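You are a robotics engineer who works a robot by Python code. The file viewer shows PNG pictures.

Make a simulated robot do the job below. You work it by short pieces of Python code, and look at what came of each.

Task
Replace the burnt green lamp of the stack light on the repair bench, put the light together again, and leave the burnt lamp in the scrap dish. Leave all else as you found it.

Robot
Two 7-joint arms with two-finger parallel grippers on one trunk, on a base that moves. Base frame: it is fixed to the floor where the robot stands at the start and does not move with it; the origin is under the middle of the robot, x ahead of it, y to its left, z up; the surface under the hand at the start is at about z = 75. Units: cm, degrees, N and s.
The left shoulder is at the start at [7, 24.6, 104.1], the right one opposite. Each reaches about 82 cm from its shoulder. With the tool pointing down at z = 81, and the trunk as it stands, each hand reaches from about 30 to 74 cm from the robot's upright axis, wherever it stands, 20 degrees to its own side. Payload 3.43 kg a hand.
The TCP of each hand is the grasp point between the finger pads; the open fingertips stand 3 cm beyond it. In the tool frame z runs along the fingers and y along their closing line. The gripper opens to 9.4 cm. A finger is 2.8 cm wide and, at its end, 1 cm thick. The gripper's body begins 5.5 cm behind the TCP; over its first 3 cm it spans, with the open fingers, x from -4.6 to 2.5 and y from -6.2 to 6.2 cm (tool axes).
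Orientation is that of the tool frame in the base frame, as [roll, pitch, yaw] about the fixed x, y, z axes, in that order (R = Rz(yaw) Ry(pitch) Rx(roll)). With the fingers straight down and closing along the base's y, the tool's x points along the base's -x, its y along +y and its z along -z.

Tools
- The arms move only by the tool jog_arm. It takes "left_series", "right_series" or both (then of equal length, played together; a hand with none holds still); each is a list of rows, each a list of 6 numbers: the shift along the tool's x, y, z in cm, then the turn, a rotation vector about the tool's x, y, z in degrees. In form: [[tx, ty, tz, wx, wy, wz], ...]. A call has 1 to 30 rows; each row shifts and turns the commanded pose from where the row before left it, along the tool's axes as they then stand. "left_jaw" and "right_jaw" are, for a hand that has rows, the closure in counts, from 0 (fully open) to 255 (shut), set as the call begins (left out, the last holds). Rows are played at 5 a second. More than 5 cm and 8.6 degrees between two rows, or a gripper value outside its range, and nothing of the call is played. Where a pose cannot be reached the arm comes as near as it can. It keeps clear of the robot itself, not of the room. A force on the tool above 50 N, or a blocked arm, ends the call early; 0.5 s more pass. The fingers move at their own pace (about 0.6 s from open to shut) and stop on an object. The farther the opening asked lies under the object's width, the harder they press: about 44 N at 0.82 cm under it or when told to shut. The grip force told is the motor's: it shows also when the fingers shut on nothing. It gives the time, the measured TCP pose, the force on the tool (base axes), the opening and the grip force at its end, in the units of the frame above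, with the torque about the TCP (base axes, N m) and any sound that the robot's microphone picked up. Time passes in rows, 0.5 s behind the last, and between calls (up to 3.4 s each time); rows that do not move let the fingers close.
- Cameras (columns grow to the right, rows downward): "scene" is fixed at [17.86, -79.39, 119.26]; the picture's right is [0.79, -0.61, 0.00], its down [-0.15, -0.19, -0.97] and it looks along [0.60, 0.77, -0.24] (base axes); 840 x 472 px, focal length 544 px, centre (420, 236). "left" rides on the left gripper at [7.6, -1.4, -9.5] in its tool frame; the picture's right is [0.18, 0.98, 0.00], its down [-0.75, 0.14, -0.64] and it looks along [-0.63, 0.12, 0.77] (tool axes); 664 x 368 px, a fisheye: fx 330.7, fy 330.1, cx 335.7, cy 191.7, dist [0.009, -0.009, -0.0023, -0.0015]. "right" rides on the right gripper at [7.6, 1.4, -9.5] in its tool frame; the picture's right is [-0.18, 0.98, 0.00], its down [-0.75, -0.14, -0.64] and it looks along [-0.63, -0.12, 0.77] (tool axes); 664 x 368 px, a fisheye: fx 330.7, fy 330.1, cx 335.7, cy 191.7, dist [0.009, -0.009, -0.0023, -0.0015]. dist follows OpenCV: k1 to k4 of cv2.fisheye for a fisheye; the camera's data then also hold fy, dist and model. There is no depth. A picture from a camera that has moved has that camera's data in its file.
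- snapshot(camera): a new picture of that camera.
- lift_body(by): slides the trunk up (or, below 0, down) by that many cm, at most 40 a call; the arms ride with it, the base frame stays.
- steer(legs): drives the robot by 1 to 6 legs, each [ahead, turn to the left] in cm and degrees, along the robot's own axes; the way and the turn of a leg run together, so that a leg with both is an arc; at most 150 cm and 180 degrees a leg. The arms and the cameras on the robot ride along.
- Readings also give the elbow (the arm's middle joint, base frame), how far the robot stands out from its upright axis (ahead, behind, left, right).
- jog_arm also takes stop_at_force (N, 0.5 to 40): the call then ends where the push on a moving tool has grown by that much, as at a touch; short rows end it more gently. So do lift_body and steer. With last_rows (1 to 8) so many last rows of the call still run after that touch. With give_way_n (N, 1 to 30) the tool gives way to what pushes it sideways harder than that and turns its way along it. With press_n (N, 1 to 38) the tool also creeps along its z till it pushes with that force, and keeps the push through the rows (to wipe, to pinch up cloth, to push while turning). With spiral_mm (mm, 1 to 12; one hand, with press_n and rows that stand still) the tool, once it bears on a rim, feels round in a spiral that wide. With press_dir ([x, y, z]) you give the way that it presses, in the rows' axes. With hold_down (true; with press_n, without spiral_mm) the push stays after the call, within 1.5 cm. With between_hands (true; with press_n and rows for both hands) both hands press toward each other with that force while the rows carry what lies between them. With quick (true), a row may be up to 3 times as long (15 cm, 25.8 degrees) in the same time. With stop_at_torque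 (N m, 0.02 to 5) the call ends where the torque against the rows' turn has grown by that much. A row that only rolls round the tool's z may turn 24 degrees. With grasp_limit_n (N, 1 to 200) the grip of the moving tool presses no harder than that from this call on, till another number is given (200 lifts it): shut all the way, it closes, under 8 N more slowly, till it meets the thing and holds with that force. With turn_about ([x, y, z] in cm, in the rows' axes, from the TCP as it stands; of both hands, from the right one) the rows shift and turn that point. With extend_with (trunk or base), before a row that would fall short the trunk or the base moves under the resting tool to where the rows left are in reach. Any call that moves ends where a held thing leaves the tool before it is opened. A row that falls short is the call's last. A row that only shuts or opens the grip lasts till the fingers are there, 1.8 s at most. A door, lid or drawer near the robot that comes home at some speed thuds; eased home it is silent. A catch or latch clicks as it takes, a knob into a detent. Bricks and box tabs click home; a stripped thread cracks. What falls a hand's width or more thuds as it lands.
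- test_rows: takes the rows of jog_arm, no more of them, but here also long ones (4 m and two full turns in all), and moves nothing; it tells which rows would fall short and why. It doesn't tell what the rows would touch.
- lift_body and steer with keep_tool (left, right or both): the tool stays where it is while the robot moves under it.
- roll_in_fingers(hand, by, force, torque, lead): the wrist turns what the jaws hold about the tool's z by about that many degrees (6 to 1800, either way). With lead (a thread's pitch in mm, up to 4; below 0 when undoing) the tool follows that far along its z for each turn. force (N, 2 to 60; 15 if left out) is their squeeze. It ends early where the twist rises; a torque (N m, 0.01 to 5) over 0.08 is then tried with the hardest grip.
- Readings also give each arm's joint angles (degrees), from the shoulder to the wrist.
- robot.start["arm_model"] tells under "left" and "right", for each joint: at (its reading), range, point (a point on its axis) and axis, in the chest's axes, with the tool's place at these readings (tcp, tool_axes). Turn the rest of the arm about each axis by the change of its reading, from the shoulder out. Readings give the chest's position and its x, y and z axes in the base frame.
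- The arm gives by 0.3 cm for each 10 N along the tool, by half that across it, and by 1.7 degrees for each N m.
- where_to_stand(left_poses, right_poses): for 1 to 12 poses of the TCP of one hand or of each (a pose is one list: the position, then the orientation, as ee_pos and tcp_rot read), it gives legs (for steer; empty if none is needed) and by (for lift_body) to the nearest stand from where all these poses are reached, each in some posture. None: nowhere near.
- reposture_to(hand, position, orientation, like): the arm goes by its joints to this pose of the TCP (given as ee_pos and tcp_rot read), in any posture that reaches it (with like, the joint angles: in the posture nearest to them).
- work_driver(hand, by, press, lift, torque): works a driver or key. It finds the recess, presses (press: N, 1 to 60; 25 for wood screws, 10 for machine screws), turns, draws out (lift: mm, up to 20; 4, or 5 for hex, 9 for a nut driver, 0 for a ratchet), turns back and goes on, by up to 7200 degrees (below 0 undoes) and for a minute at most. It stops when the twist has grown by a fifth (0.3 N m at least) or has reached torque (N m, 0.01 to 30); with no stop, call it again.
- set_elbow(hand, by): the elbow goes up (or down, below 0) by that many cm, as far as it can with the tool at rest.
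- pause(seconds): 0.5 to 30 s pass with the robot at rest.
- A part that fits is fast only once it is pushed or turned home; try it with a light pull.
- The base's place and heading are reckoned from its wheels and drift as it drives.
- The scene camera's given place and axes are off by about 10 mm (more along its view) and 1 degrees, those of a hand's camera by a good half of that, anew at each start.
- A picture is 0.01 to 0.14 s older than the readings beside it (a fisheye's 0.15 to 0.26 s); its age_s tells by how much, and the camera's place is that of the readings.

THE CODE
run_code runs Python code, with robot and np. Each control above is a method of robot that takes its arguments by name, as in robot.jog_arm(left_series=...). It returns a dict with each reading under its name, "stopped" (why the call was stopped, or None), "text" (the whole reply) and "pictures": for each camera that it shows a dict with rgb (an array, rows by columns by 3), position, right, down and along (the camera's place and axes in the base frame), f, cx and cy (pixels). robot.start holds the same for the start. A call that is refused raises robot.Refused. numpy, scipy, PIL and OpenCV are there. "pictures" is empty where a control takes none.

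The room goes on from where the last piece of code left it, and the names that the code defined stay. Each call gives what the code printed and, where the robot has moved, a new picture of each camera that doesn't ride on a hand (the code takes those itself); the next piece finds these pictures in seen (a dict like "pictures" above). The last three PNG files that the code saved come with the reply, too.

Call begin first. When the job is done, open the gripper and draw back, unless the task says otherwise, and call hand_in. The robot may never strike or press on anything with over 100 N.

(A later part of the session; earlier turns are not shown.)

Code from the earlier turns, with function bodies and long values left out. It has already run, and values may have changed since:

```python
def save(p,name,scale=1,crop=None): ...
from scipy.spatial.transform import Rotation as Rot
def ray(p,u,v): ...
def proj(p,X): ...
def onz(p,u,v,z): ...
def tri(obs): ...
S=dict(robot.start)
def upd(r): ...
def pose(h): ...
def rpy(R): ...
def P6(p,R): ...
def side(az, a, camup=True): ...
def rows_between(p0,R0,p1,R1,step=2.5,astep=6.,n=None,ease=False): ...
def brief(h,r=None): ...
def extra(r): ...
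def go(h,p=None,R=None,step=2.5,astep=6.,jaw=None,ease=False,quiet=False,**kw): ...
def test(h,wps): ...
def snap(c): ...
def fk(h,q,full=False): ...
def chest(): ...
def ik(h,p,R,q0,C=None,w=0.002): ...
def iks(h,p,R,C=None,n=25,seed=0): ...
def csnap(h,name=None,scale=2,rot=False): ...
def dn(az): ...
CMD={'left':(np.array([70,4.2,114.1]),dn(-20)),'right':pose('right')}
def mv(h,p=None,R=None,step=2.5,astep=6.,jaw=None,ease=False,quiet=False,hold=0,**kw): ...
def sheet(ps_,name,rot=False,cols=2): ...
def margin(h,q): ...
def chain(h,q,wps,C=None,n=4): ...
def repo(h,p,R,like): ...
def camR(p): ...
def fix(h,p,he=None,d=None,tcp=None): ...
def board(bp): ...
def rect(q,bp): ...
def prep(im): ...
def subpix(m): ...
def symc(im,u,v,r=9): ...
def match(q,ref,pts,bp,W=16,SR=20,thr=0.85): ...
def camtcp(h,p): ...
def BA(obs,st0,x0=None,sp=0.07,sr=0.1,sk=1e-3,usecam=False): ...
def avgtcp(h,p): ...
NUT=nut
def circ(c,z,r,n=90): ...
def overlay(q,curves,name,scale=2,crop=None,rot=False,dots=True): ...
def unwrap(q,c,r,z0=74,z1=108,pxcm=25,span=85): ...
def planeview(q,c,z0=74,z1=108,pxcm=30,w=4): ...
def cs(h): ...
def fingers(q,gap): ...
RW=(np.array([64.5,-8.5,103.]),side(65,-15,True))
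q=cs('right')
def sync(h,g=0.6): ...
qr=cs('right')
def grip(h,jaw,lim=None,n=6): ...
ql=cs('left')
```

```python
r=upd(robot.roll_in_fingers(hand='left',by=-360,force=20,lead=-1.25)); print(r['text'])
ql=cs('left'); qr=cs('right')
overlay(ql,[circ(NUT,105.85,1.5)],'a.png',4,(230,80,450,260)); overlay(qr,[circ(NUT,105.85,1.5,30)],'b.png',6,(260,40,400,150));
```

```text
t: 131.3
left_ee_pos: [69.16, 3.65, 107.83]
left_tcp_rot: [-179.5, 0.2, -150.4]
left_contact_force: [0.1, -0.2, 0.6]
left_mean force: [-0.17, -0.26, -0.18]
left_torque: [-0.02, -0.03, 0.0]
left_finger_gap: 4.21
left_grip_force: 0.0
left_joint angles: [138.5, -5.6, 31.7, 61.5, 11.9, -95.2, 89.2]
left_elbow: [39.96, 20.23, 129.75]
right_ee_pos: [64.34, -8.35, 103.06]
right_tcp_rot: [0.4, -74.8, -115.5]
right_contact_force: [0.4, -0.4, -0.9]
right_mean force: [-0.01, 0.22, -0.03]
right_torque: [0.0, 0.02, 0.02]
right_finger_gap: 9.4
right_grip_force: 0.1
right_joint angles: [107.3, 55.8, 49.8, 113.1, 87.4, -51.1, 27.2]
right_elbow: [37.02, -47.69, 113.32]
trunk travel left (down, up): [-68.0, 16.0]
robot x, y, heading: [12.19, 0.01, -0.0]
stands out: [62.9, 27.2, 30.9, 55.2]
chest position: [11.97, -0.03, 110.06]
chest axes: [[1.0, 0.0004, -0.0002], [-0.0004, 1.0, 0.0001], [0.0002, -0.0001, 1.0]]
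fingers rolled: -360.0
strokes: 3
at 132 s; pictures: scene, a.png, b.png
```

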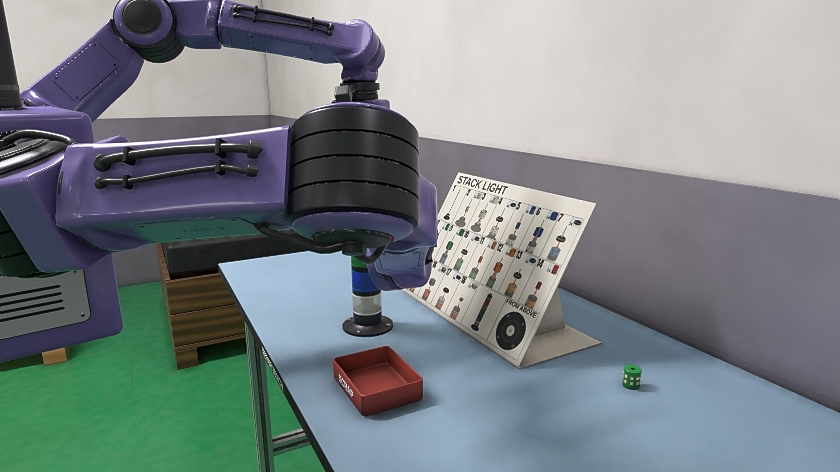

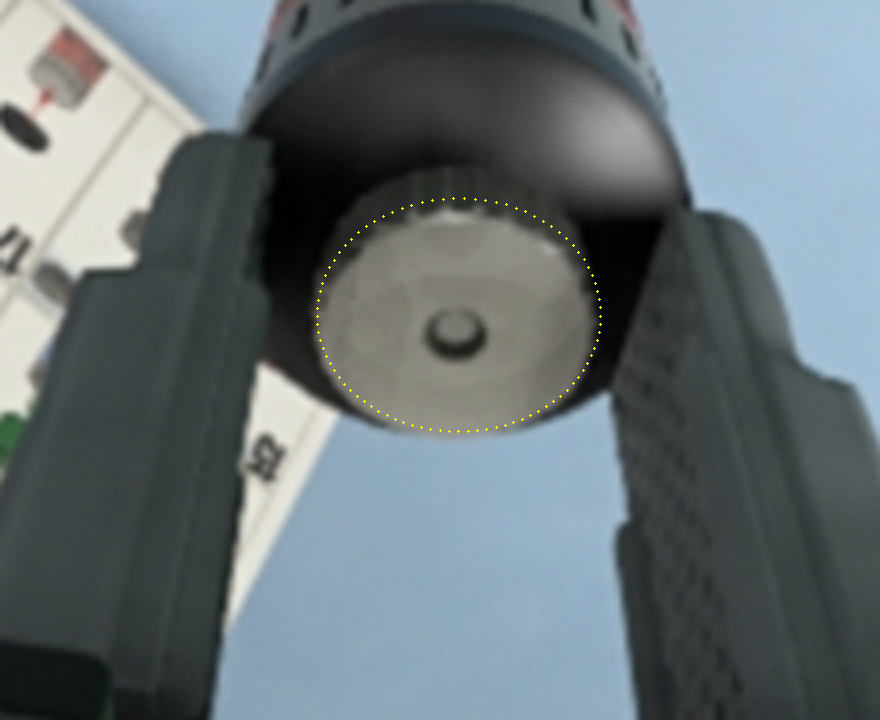

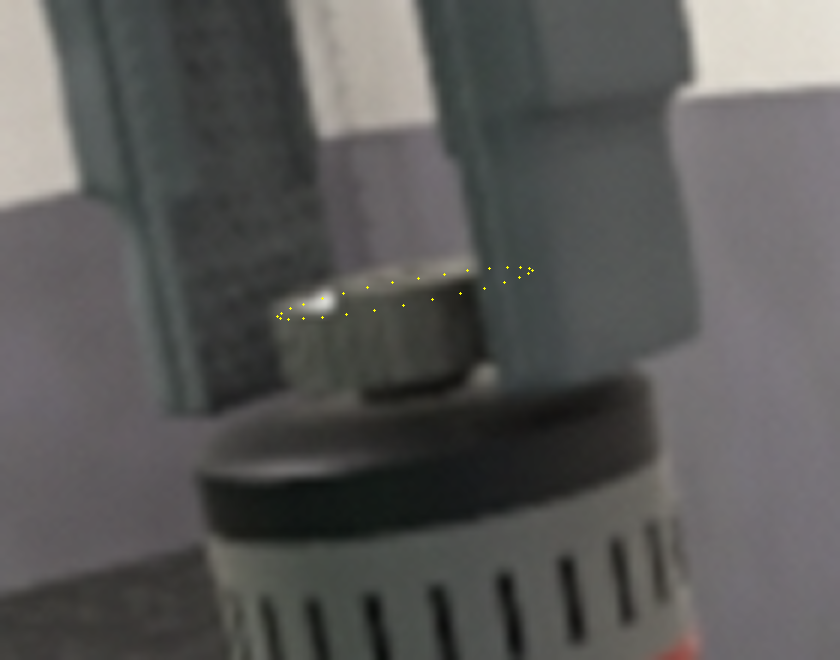

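```python
r=upd(robot.roll_in_fingers(hand='left',by=-1080,force=20,lead=-1.1)); extra(r); brief('left')
ql=cs('left'); qr=cs('right')
overlay(ql,[circ(NUT,105.85,1.5)],'a.png',4,(230,80,450,260)); overlay(qr,[circ(NUT,105.85,1.5,30),circ(NUT,106.35,1.5,30)],'b.png',6,(260,40,400,150));
```

```text
> fingers rolled: -780.0
   > strokes: 5
left pos [69.06, 3.7, 107.96] rot [179.9, 0.2, -90.5] F [-0.4, 0.7, 0.2] T [0.03, 0.01, 0.02] gap 4.25 grip 0.0 | stopped: None
at 197 s; pictures: scene, a.png, b.png
```

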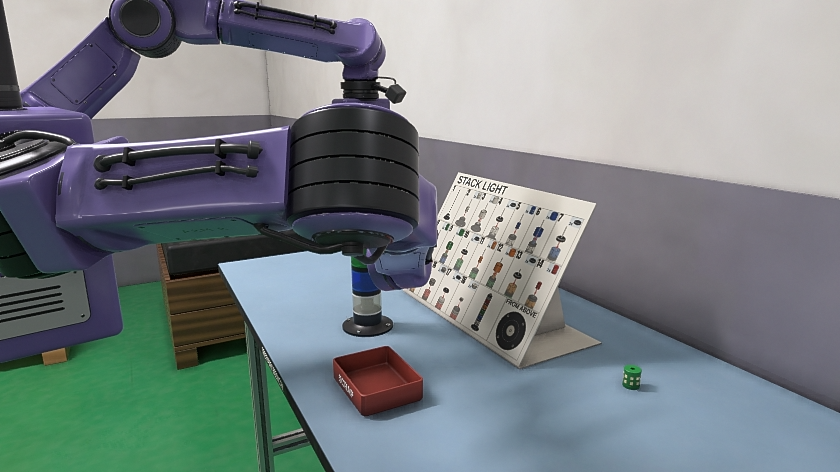

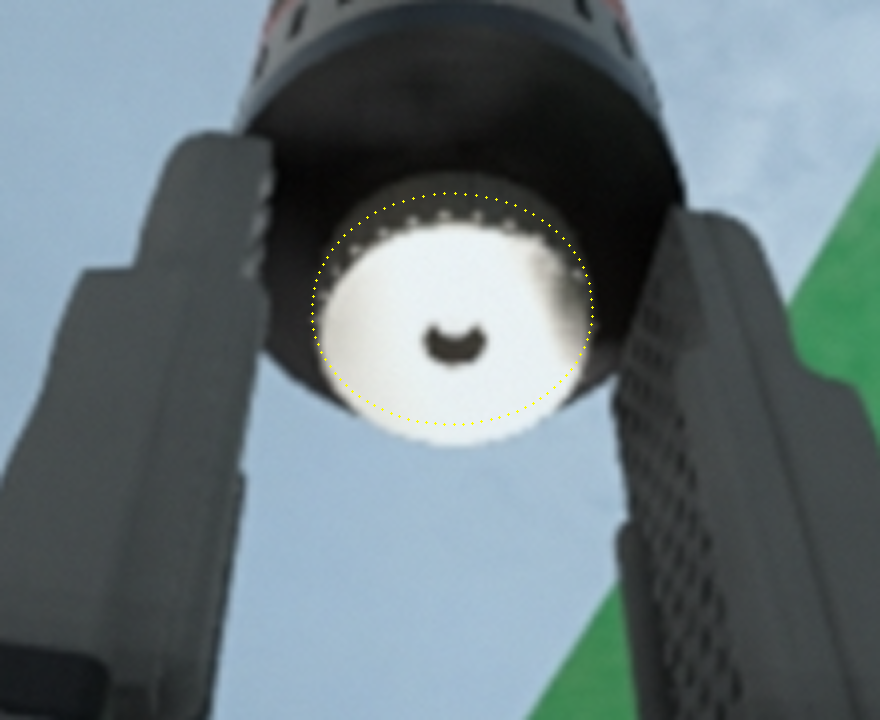

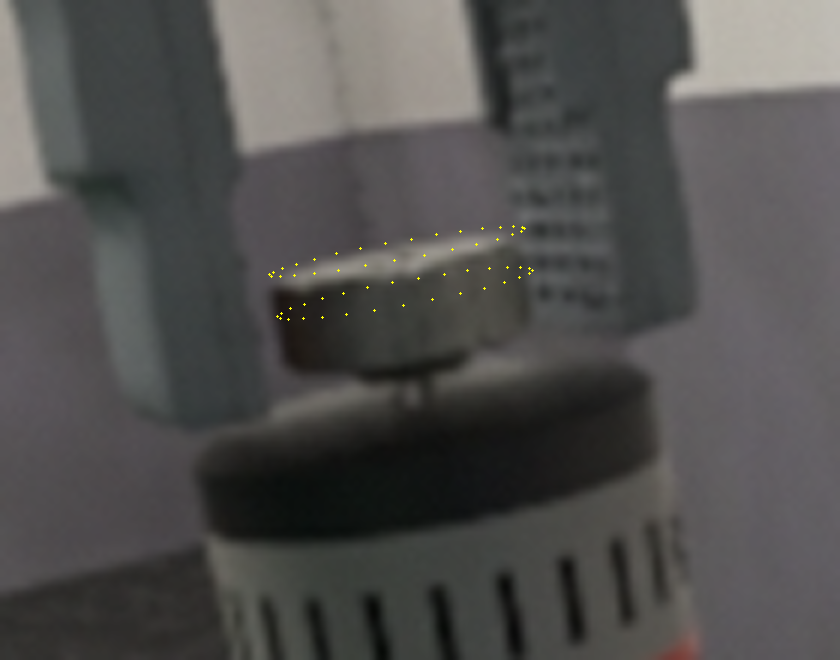

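```python
print(r['text'][-400:])
tot=1190
r=upd(robot.roll_in_fingers(hand='left',by=-900,force=20,lead=-1.2)); extra(r); brief('left')
ql=cs('left'); qr=cs('right')
overlay(ql,[circ(NUT,105.85,1.5)],'a.png',4,(230,80,450,260)); overlay(qr,[circ(NUT,105.85,1.5,30),circ(NUT,106.35,1.5,30)],'b.png',6,(260,40,400,150));
```

```text
t_grip_force: 0.0
right_joint angles: [107.4, 55.8, 49.8, 113.2, 87.4, -51.0, 27.2]
right_elbow: [37.02, -47.69, 113.32]
trunk travel left (down, up): [-68.0, 16.0]
robot x, y, heading: [12.19, 0.01, -0.0]
stands out: [63.1, 27.2, 31.0, 55.2]
chest position: [11.97, -0.03, 110.01]
chest axes: [[1.0, 0.0004, -0.0002], [-0.0004, 1.0, 0.0001], [0.0002, -0.0001, 1.0]]
fingers rolled: -780.0
strokes: 5
   > fingers rolled: -550.0
   > strokes: 4
   > stopped: it has come off its thread and is still held
left pos [68.95, 3.68, 108.61] rot [179.6, 0.2, -80.7] F [-0.8, 0.1, -0.7] T [0.0, 0.01, -0.01] gap 2.77 grip 16.8 | stopped: it has come off its thread and is still held
at 245 s; pictures: scene, a.png, b.png
```

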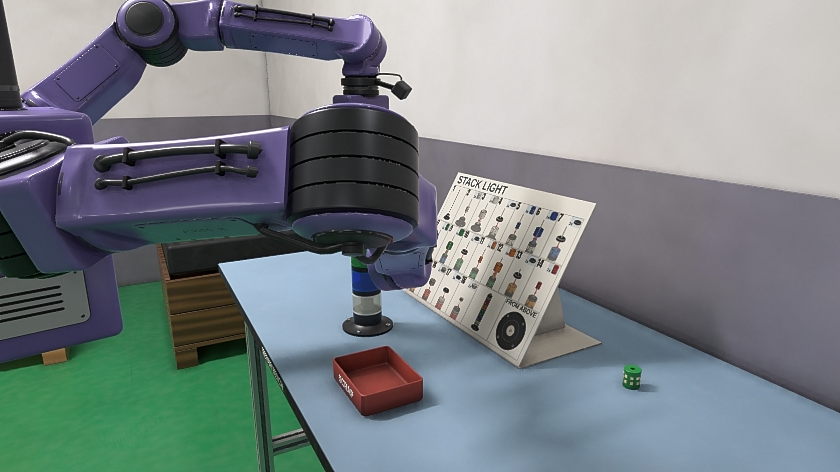

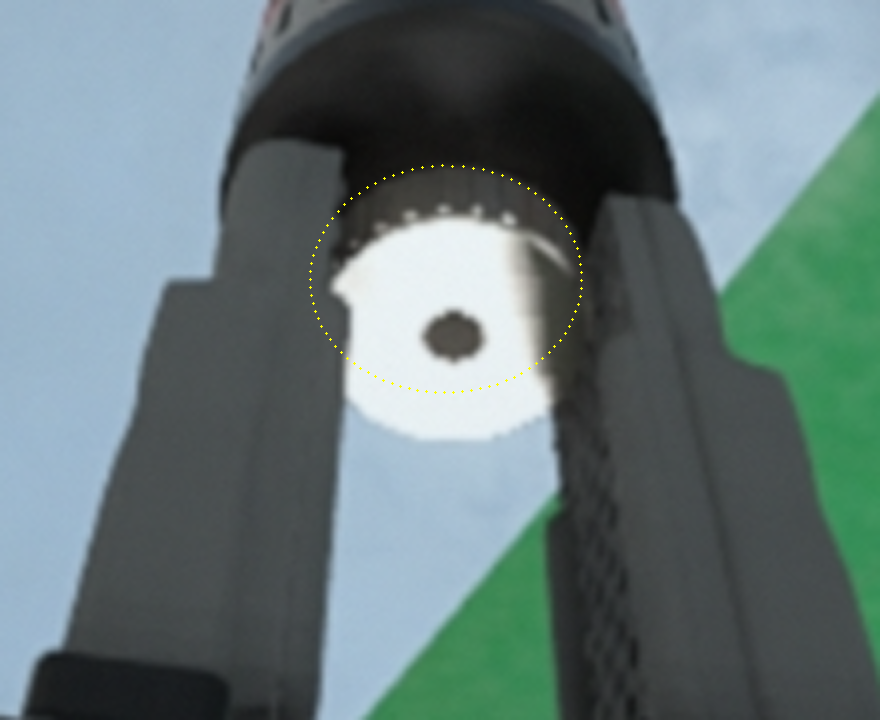

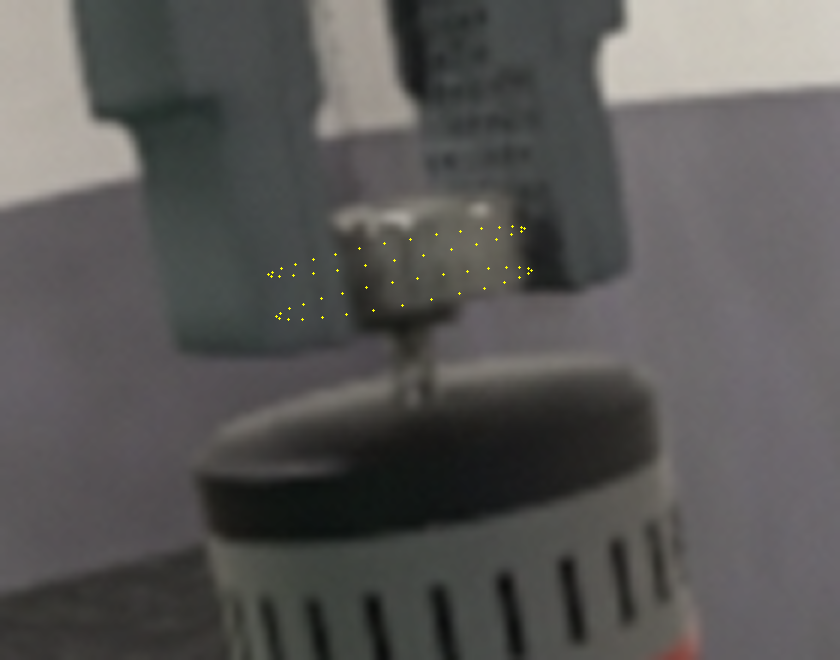

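```python
CMD['left']=ql['tcp']; print(ql['tcp'][0])
NUTOFF=ql
p,R=CMD['left']
mv('left',p+[0,0,1.0],R,step=0.2,stop_at_force=6)
mv('left',p+[0,0,3.0],R,step=0.5)
ql=cs('left'); qr=cs('right')
overlay(ql,[],'a.png',4,(230,80,450,260)); overlay(qr,[circ(NUT,105.85,0.3,12)],'b.png',7,(260,10,400,130));
```

```text
[ 69.05689373   3.63224973 108.57066301]
left pos [69.02, 3.52, 109.55] err [-0.04 -0.11 -0.02] [ 0.11 -0.02  0.04] F [0.5, -0.5, -1.2] T [-0.02, -0.01, 0.01] gap 2.72 grip 34.2 q [137, -5, 35, 58, 12, -102, 163]
left pos [69.06, 3.65, 111.64] err [0.   0.02 0.07] [ 0.11 -0.02  0.04] F [-0.2, 0.6, 0.2] T [-0.01, -0.02, -0.02] gap 2.72 grip 33.4 q [138, -5, 35, 54, 14, -106, 164]
at 249 s; pictures: scene, a.png, b.png
```

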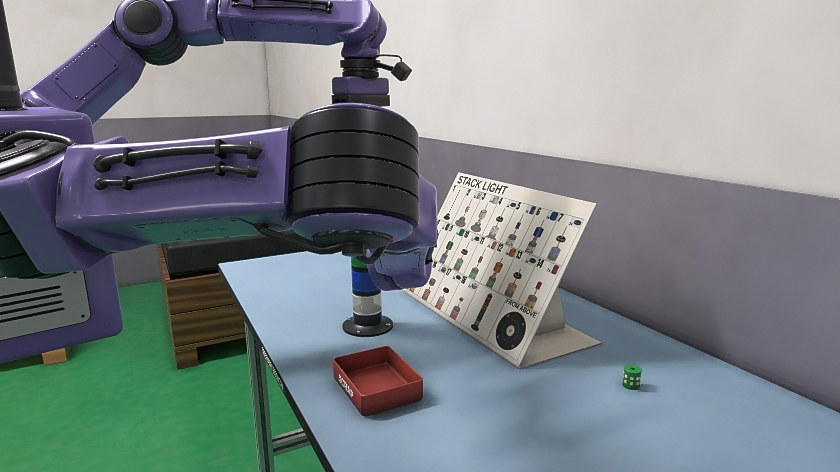

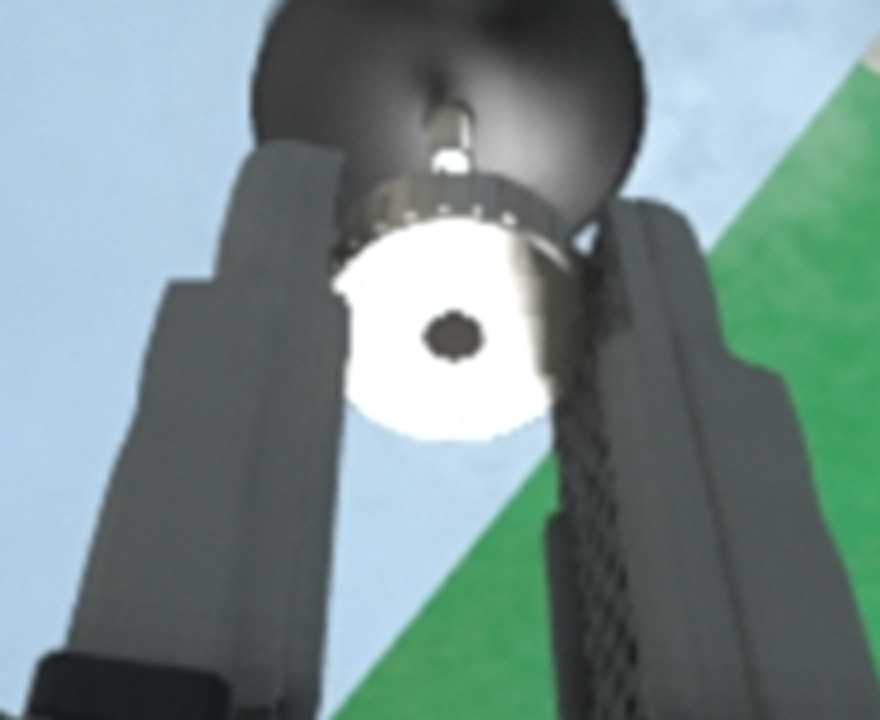

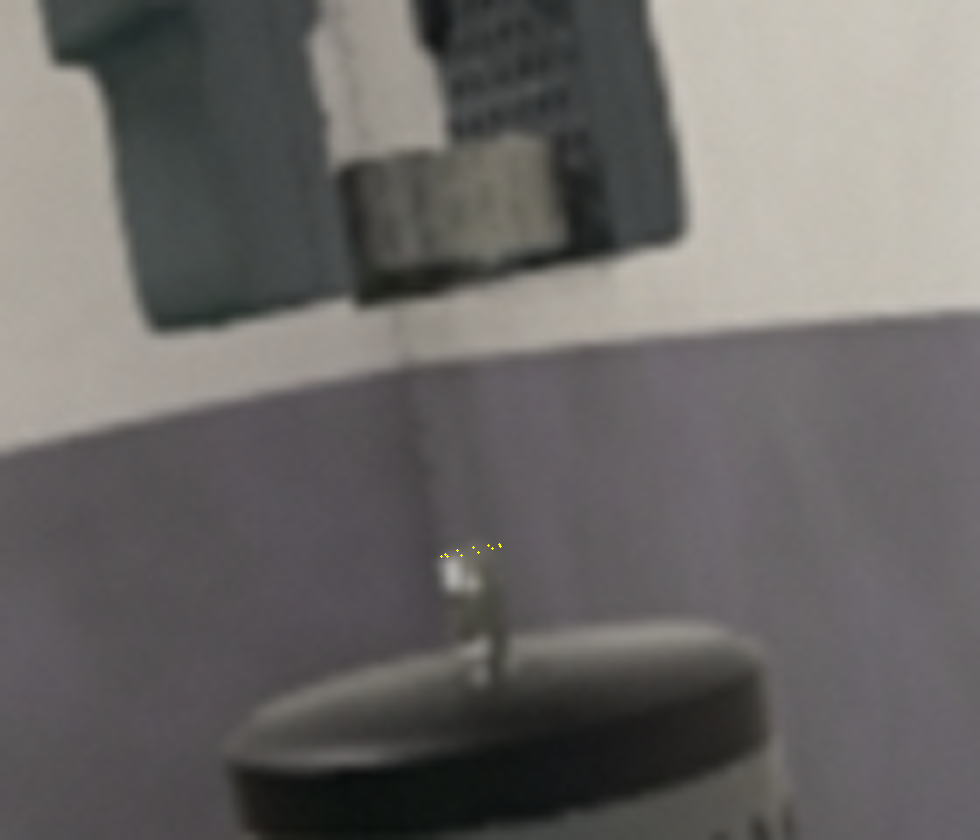

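```python
mv('left',[68,10,114],dn(40),quiet=True)
mv('left',[66,28,112],dn(0),quiet=True)
mv('left',[66,28,84],dn(0))
sync('left')
mv('left',[66,28,79.2],dn(0),step=1)
r=mv('left',[66,28,77.4],dn(0),step=0.1,stop_at_force=3)
ql=cs('left'); print(ql['tcp'][0], S['left_mean force']); overlay(ql,[],'a.png',2);
```

```text
left pos [65.97, 28.15, 84.24] err [-0.03  0.15  0.24] [-0.   0.3  0.1] F [0.6, 0.2, -0.2] T [0.0, -0.02, 0.03] gap 2.72 grip 33.9 q [112, 46, 48, 92, -52, -78, 58]
sync left [0.06 0.03 0.16] [0.05 0.35 0.08]
left pos [66.01, 28.17, 79.33] err [0.01 0.17 0.13] [-0.2  0.   0. ] F [0.3, 0.4, 0.0] T [-0.02, 0.0, 0.02] gap 2.72 grip 33.8 q [105, 45, 49, 89, -57, -71, 56]
   > left joints allow a turn about the tool's z of: [230.0, -190.0]
   > stopped in row 15 (left hand): the force on the tool changed by as much as was asked; the commanded pose now lies on the row's line, as far along as the tool got
left pos [65.94, 28.08, 78.16] err [0. 0. 0.] [0. 0. 0.] F [0.4, -1.0, 0.3] T [0.05, -0.03, -0.01] gap 2.72 grip 33.3 q [104, 44, 48, 88, -58, -69, 56]
[65.9522291  27.93676202 78.13941967] [-0.09, 0.23, 0.65]
at 263 s; pictures: scene, a.png
```

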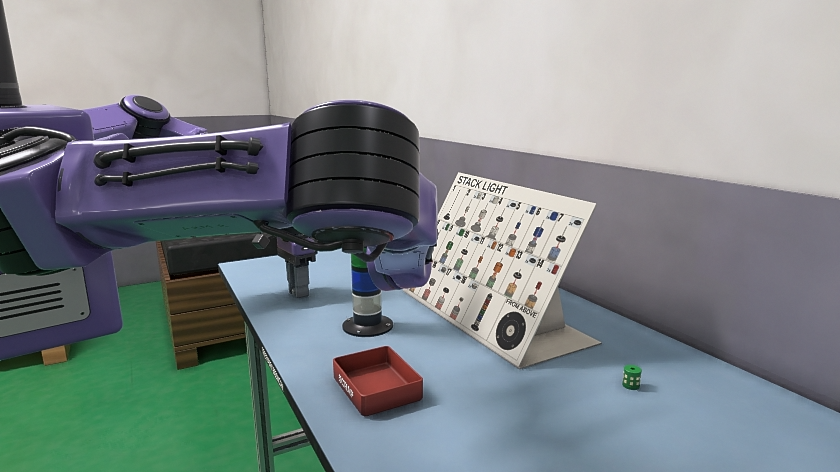

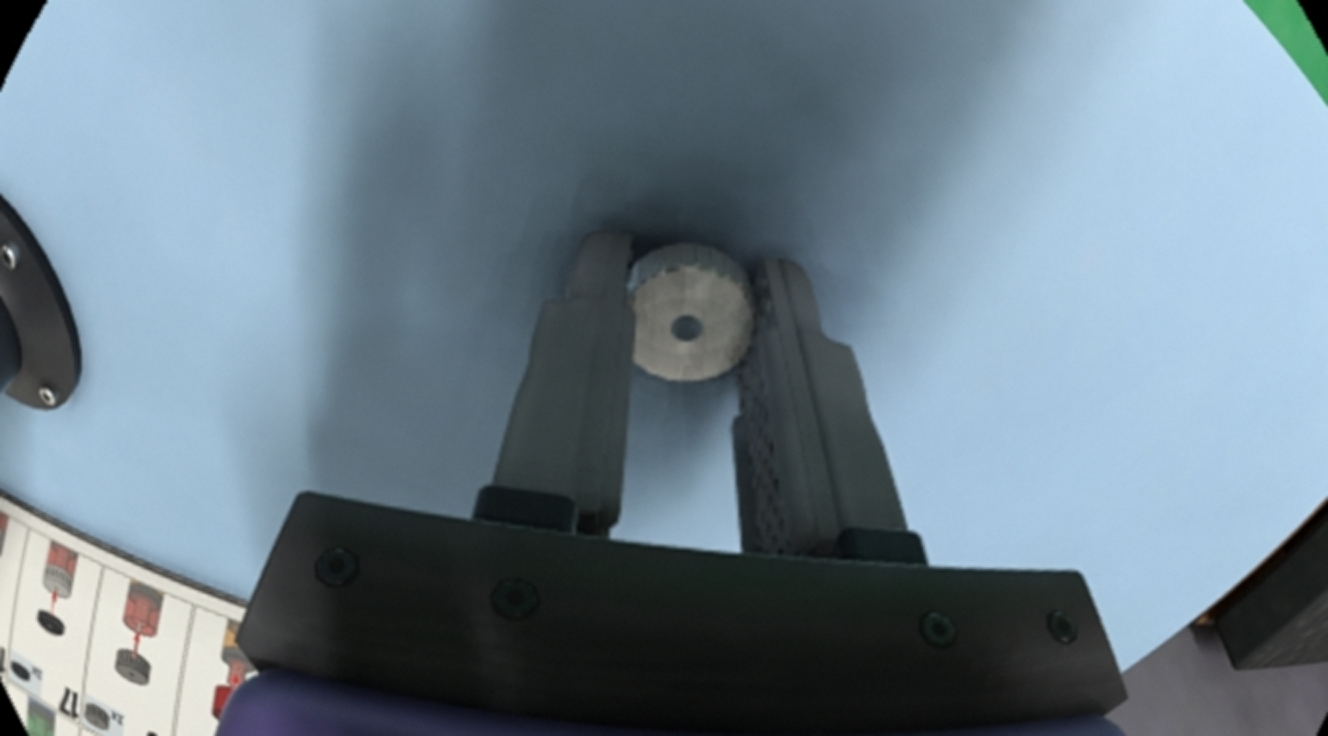

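```python
NUTPARK=ql['tcp']
grip('left',130,None,5)
CMD['left']=(ql['tcp'][0],dn(0))
mv('left',[66,28,82],step=0.8); ql=cs('left'); overlay(ql,[circ([66,28],76.35,1.5)],'a.png',2)
mv('left',[66,30,104],jaw=0)
for az in (-30,-45,-60):
    print('az',az)
    C=(np.array([12,0,102.]),np.eye(3))
    for q0 in ([108,41,45,115,-66,48,-42.],[70,50,90,115,-40,20,-80.],[108,41,45,115,80,-48,-140.]):
        q,e=ik('left',[68.5,4,89.8],side(az,0,False),np.array(q0),C)
        q=chain('left',q,[([68.5,4,89.8],side(az,0,False)),([72,24,89.8],side(az,0,False))],C)
```

```text
> left joints allow a turn about the tool's z of: [230.0, -190.0]
left pos [65.95, 28.08, 78.12] rot [-179.8, 0.0, -179.7] F [0.3, -0.2, -0.6] T [0.02, 0.01, -0.01] gap 4.61 grip 0.1 | stopped: None
left pos [65.87, 28.07, 81.93] err [-0.13  0.07 -0.07] [-0.2 -0.   0.3] F [0.4, -0.1, 0.0] T [-0.02, -0.02, 0.0] gap 4.61 grip 0.0 q [110, 46, 48, 91, -55, -73, 57]
left pos [65.89, 30.11, 104.01] err [-0.11  0.11  0.01] [-0.2 -0.   0.3] F [0.6, -0.4, -0.2] T [-0.04, -0.03, 0.02] gap 9.41 grip 0.2 q [134, 48, 50, 88, -29, -105, 63]
az -30
[68.5  4.  89.8] err 0.00 [112  34  45 119 -45  66 -63] mg 24 elbow [ 43.  39. 109.] wrist [52. 13. 90.]
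[72.  24.  89.8] err 0.00 [120  66  34 113 -77  37 -28] mg 30 elbow [ 32.  50. 107.] wrist [56. 33. 90.]
[68.5  4.  89.8] err 0.00 [ 70  48  90 119 -39  50 -93] mg 24 elbow [39. 44. 95.] wrist [52. 13. 90.]
[72.  24.  89.8] err 0.00 [ 59  75 104 113 -70  17 -41] mg 30 elbow [28. 52. 97.] wrist [56. 33. 90.]
[68.5  4.  89.8] err 3.02 [ 128   17   23  116  164  -72 -172] mg 0 elbow [ 43.  32. 117.] wrist [54. 17. 90.]
[72.  24.  89.8] err 1.35 [ 136   30    1  113  144  -72 -157] mg 14 elbow [ 38.  39. 118.] wrist [56. 33. 90.]
az -45
[68.5  4.  89.8] err 0.00 [111  41  46 115 -63  46 -41] mg 29 elbow [ 42.  42. 108.] wrist [55. 17. 90.]
[72.  24.  89.8] err 0.00 [ 124   60   26  104 -115   44    8] mg 40 elbow [ 33.  49. 109.] wrist [59. 37. 90.]
[68.5  4.  89.8] err 0.00 [ 67  52  95 115 -43  22 -76] mg 29 elbow [38. 46. 94.] wrist [55. 17. 90.]
[72.  24.  89.8] err 0.01 [  87   73   73  104 -139   26   28] mg 24 elbow [ 30.  52. 101.] wrist [59. 37. 90.]
[68.5  4.  89.8] err 0.00 [ 127   20   24  115  151  -67 -172] mg 0 elbow [ 43.  33. 117.] wrist [55. 17. 90.]
[72.  24.  89.8] err 0.00 [ 134   34    1  104  119  -71 -142] mg 29 elbow [ 38.  41. 116.] wrist [59. 37. 90.]
az -60
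[68.5  4.  89.8] err 0.00 [116  37  37 107 -96  46  -7] mg 37 elbow [ 42.  41. 111.] wrist [59. 20. 90.]
[72.  24.  89.8] err 0.00 [ 125   47   16   92 -133   68   18] mg 31 elbow [ 37.  45. 111.] wrist [62. 40. 90.]
[68.5  4.  89.8] err 0.00 [ 53  50 114 107 -28 -10 -81] mg 33 elbow [36. 45. 90.] wrist [59. 20. 90.]
[72.  24.  89.8] err 0.00 [ 41  64 132  92  -5 -46 -82] mg 14 elbow [30. 50. 92.] wrist [62. 40. 90.]
[68.5  4.  89.8] err 0.00 [ 109   43   47  107  100  -38 -166] mg 6 elbow [ 41.  43. 107.] wrist [59. 20. 90.]
[72.  24.  89.8] err 0.00 [ 120   55   27   92   72  -60 -123] mg 49 elbow [ 36.  47. 109.] wrist [62. 40. 90.]
at 268 s; pictures: scene, a.png
```

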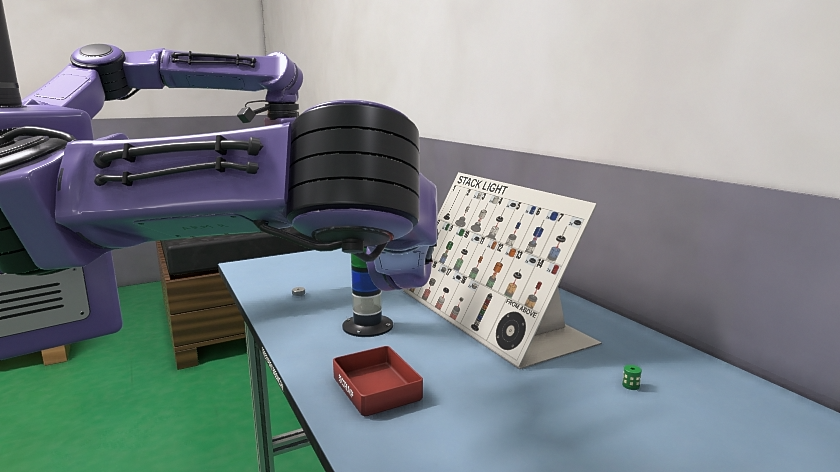

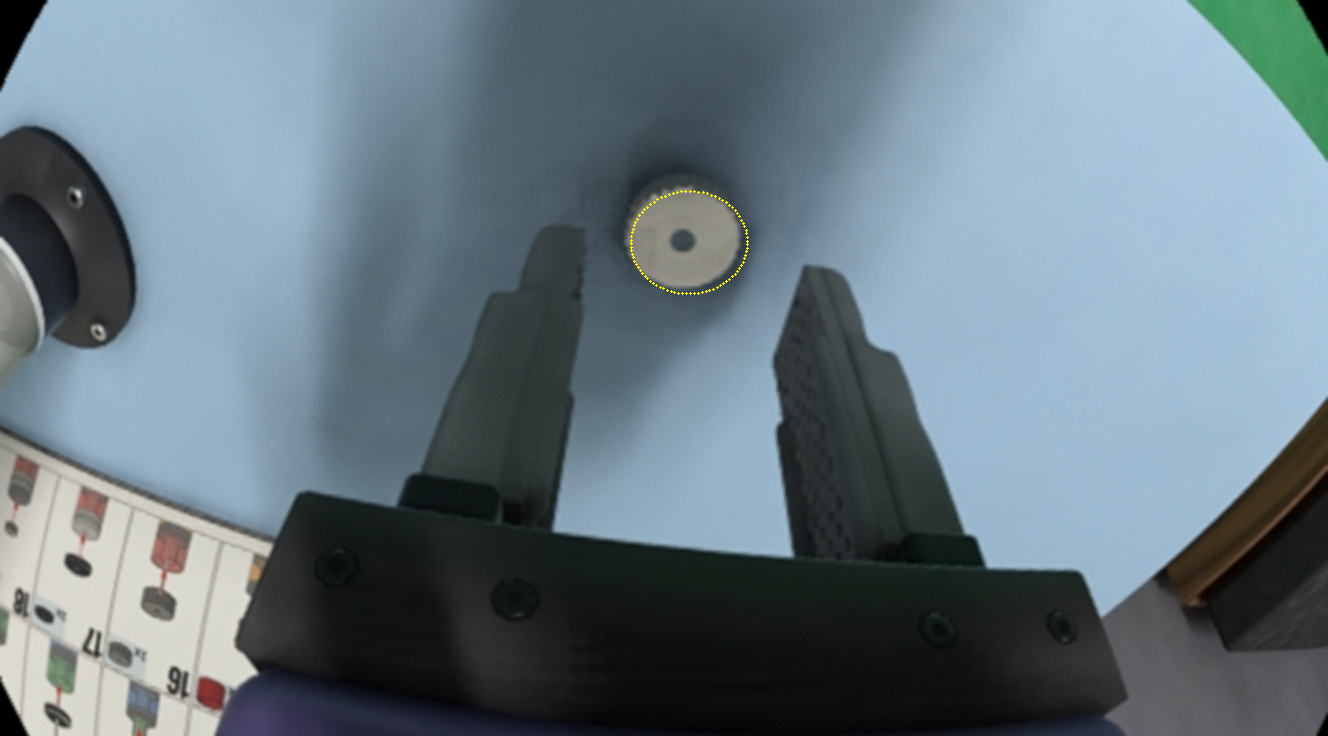

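```python
AZ=-42; RL=side(AZ,0,False)
q,e=ik('left',[68,27,108],RL,np.array([115,55,35,110,-85,45,-20.])); print(q.round(),e)
repo('left',[68,27,108],RL,q)
def body(by,**kw):
    r=upd(robot.lift_body(by=float(by),**kw))
    k=kw.get('keep_tool')
    for h in CMD:
        if k not in (h,'both'): CMD[h]=(CMD[h][0]+[0,0,by],CMD[h][1])
    if r['stopped'] or 'sound' in r['text']: extra(r)
    return r
mv('right',[64.5,-8.5,105.],side(65,-15,True))
t0=S['t']; body(-8); print(S['t']-t0,S['chest position'],S['trunk travel left (down, up)']); brief('left'); brief('right')
ql=cs('left'); qr=cs('right'); overlay(ql,[],'a.png',2,rot=True); overlay(qr,[],'b.png',2);
```

```text
[ 164.   59.   -2.  116. -112.   39.   17.] 0.011911757962813707
left pos [68.02, 26.94, 108.07] rot [138.4, 89.8, 96.6] F [0.8, -0.6, -0.5] T [-0.01, 0.02, 0.01] gap 9.41 grip 0.1 | stopped: None
[163.7, 56.6, -3.1, 116.4, -109.9, 41.6, 15.8] [26.22, 48.71, 124.89]
right pos [64.34, -8.37, 105.0] err [-0.16  0.13  0.  ] [ 0.15 -0.16 -0.11] F [0.0, -0.1, -0.3] T [0.0, -0.01, 0.01] gap 9.4 grip 0.0 q [110, 57, 50, 114, 87, -49, 28]
1.599999999999966 [11.97, -0.11, 102.2] [-60.3, 23.7]
left pos [68.03, 26.88, 100.1] rot [66.1, 89.9, 24.2] F [0.0, 0.4, -0.1] T [0.04, 0.02, 0.0] gap 9.41 grip 0.1 | stopped: None
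right pos [64.42, -8.33, 97.22] rot [0.6, -74.8, -115.6] F [-0.6, 0.1, -0.7] T [-0.01, 0.01, 0.0] gap 9.4 grip 0.0 | stopped: None
at 276 s; pictures: scene, a.png, b.png
```

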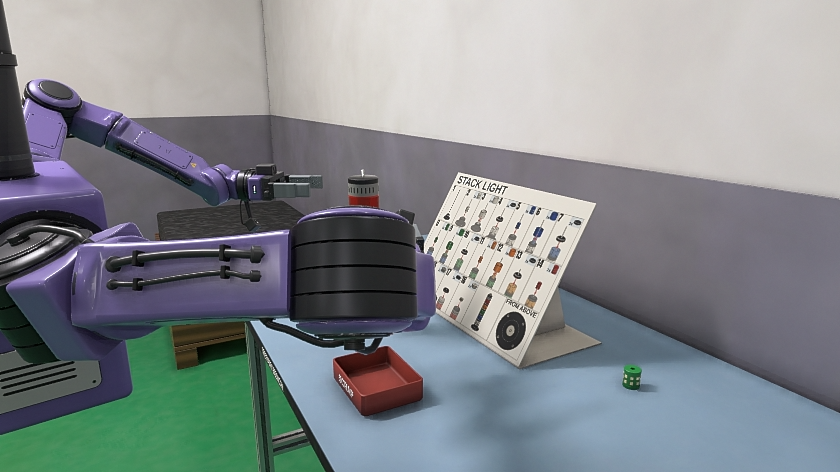

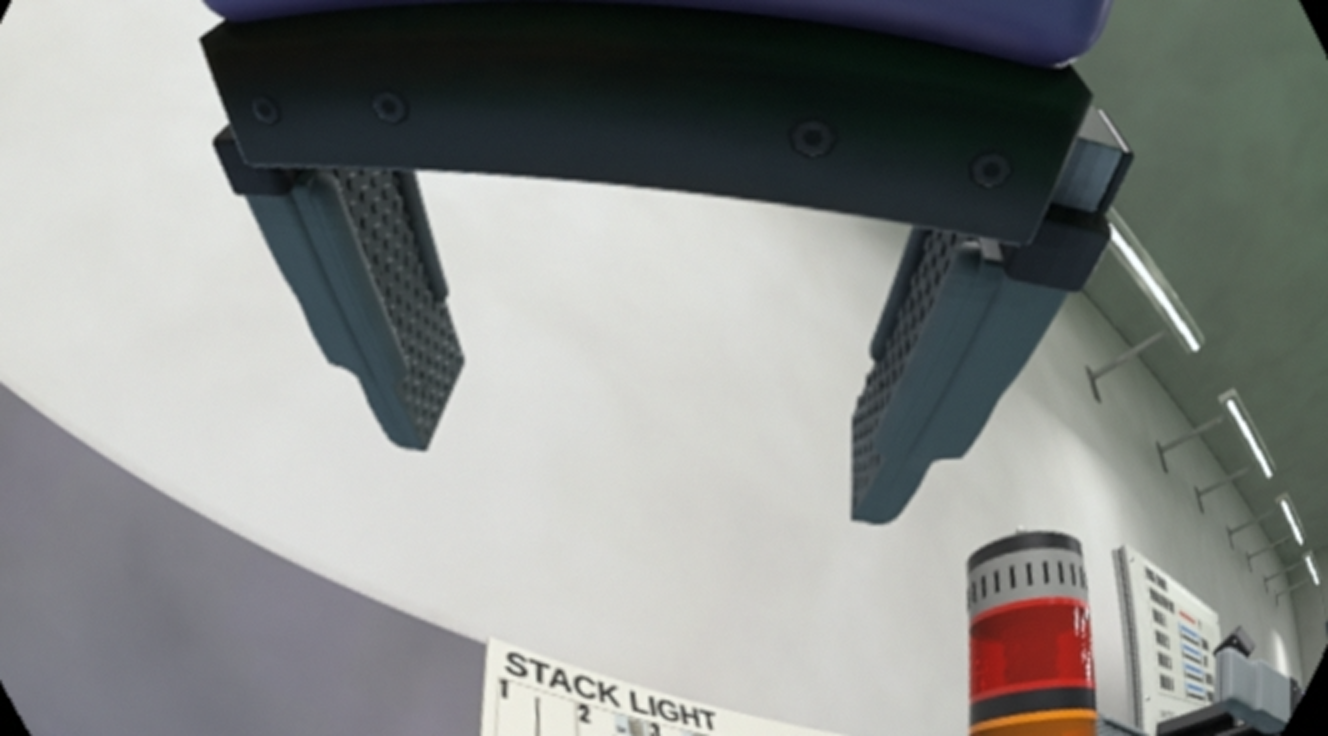

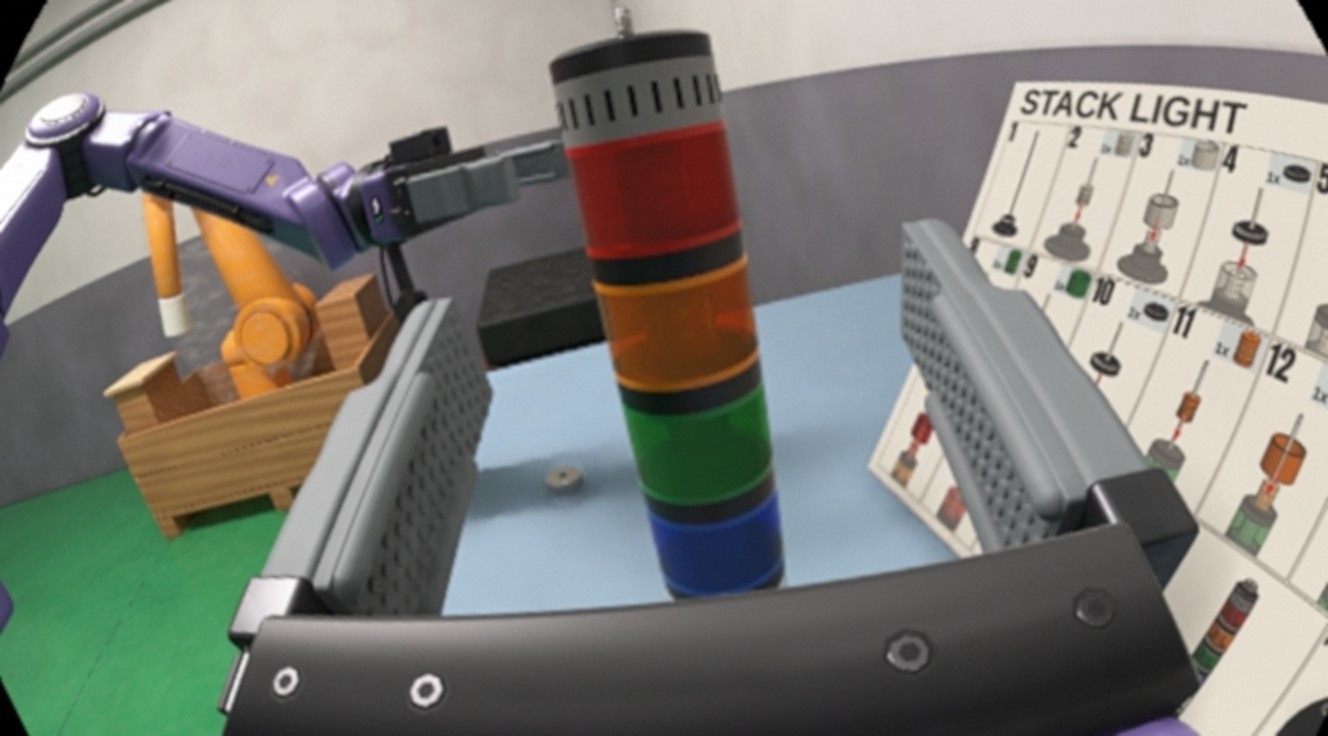

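```python
AX=np.array([NUT[0],NUT[1],0.]); ZL=RL[:,2]; YL=RL[:,1]
mv('left',AX-9*ZL+[0,3,97],RL,step=2)
mv('left',AX-8*ZL+[0,0,89.8],RL,step=1.5)
ql=sync('left',0.7); qr=sync('right',0.7)
rings=[circ(AX,z,2.75,60) for z in (86.9,87.9,91.7,92.7,96.5,97.5)]
overlay(ql,rings,'a.png',2,rot=True); overlay(qr,rings,'b.png',2);
```

```text
left pos [62.31, 12.7, 96.99] err [-0.08  0.05 -0.01] [ 0.13 -0.15  0.2 ] F [0.3, 0.4, 0.3] T [-0.02, 0.0, -0.02] gap 9.41 grip 0.0 q [149, 49, 15, 135, -66, 48, -31]
left pos [63.05, 8.83, 89.74] err [-0.08 -0.15 -0.06] [ 0.  -0.   0.1] F [0.1, -0.2, -0.1] T [-0.01, -0.01, 0.01] gap 9.41 grip 0.0 q [127, 40, 25, 129, -68, 62, -42]
sync left [ 0.03 -0.2  -0.1 ] [ 0.07 -0.08  0.19]
sync right [-0.09  0.17  0.05] [ 0.17 -0.21 -0.11]
at 282 s; pictures: scene, a.png, b.png
```

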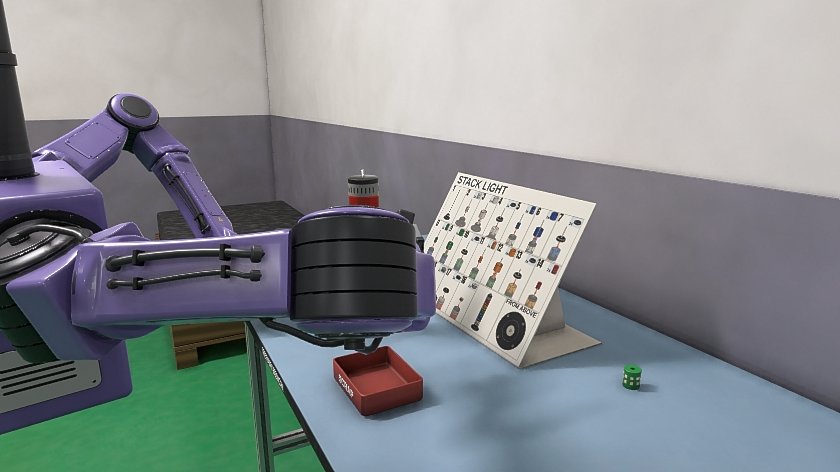

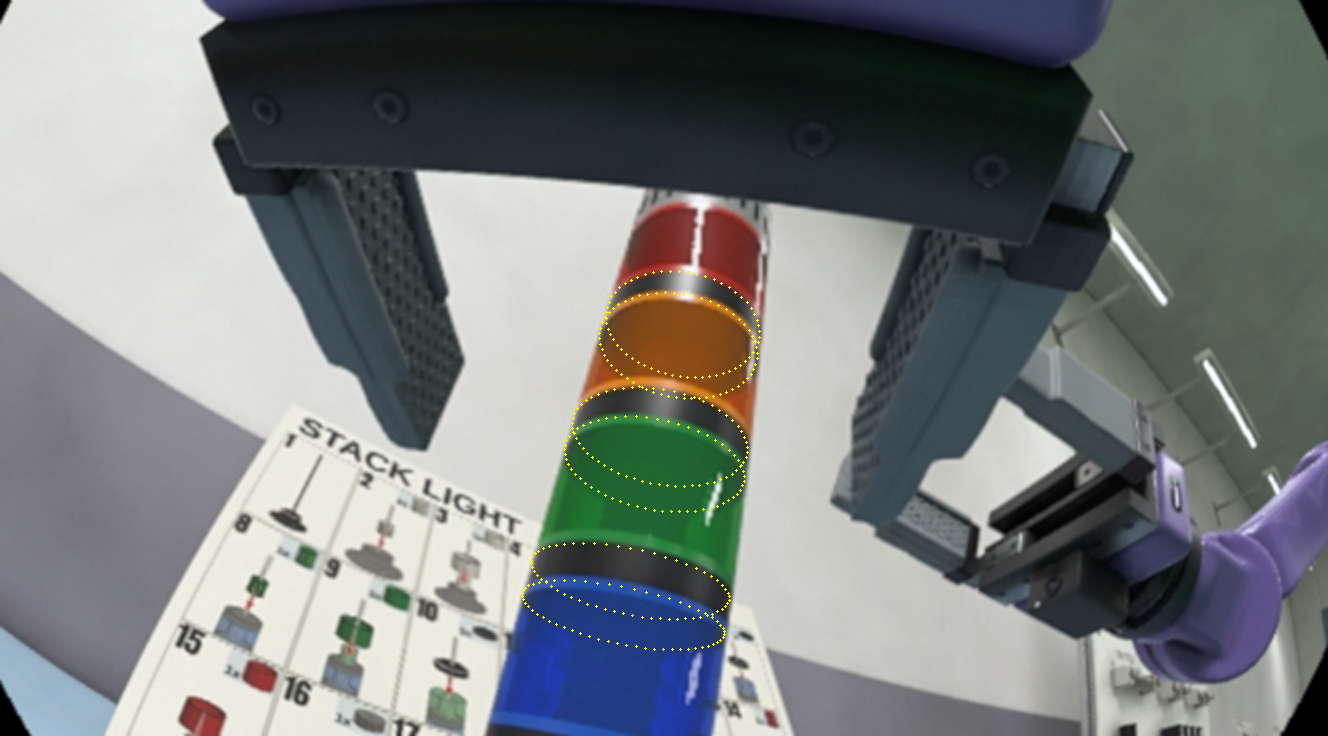

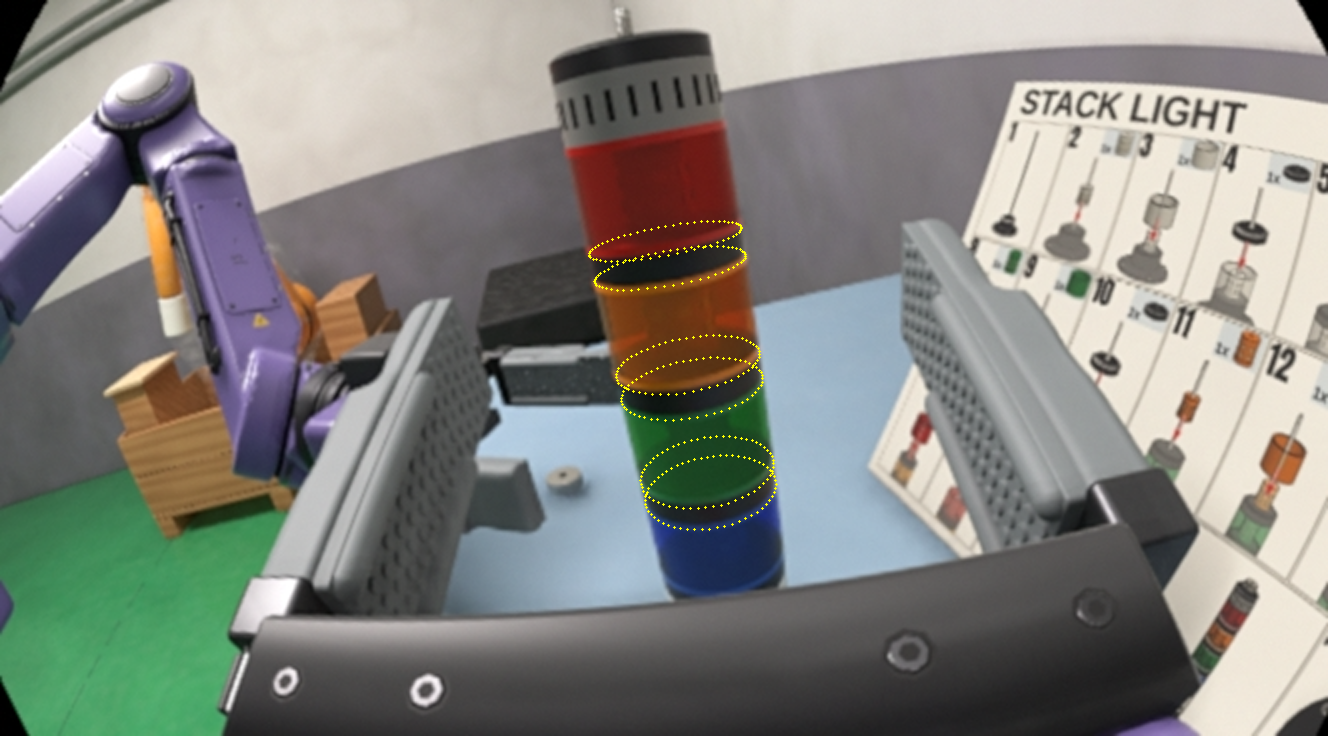

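```python
G0=AX-0.7*ZL+[0,0,89.8]
mv('left',G0,RL,step=0.8,stop_at_force=5)
ql=sync('left',0.6)
mv('left',G0,RL,jaw=85,hold=4)
ql=cs('left'); qr=cs('right'); print(ql['tcp'][0]-G0, S['left_mean force'])
rings=[circ(AX,z,2.7,60) for z in (86.9,87.9,91.7,92.7)]
overlay(ql,rings,'a.png',2,rot=True); overlay(qr,[],'b.png',3,(200,0,480,320));
```

```text
left pos [68.63, 4.28, 89.88] err [0.07 0.18 0.08] [ 0.  -0.  -0.4] F [0.9, -0.6, 0.2] T [-0.03, 0.02, 0.03] gap 9.41 grip 0.2 q [121, 30, 32, 116, -62, 60, -37]
sync left [0.07 0.07 0.04] [ 0.15 -0.16 -0.38]
left pos [68.65, 4.24, 89.85] err [0.09 0.14 0.05] [-0.25  0.17  0.1 ] F [0.0, 0.1, -0.2] T [0.01, 0.06, 0.01] gap 6.32 grip 0.0 q [121, 29, 32, 116, -61, 60, -37]
[ 0.1319606   0.1116972  -0.00503969] [-0.03, -0.42, -0.11]
at 288 s; pictures: scene, a.png, b.png
```

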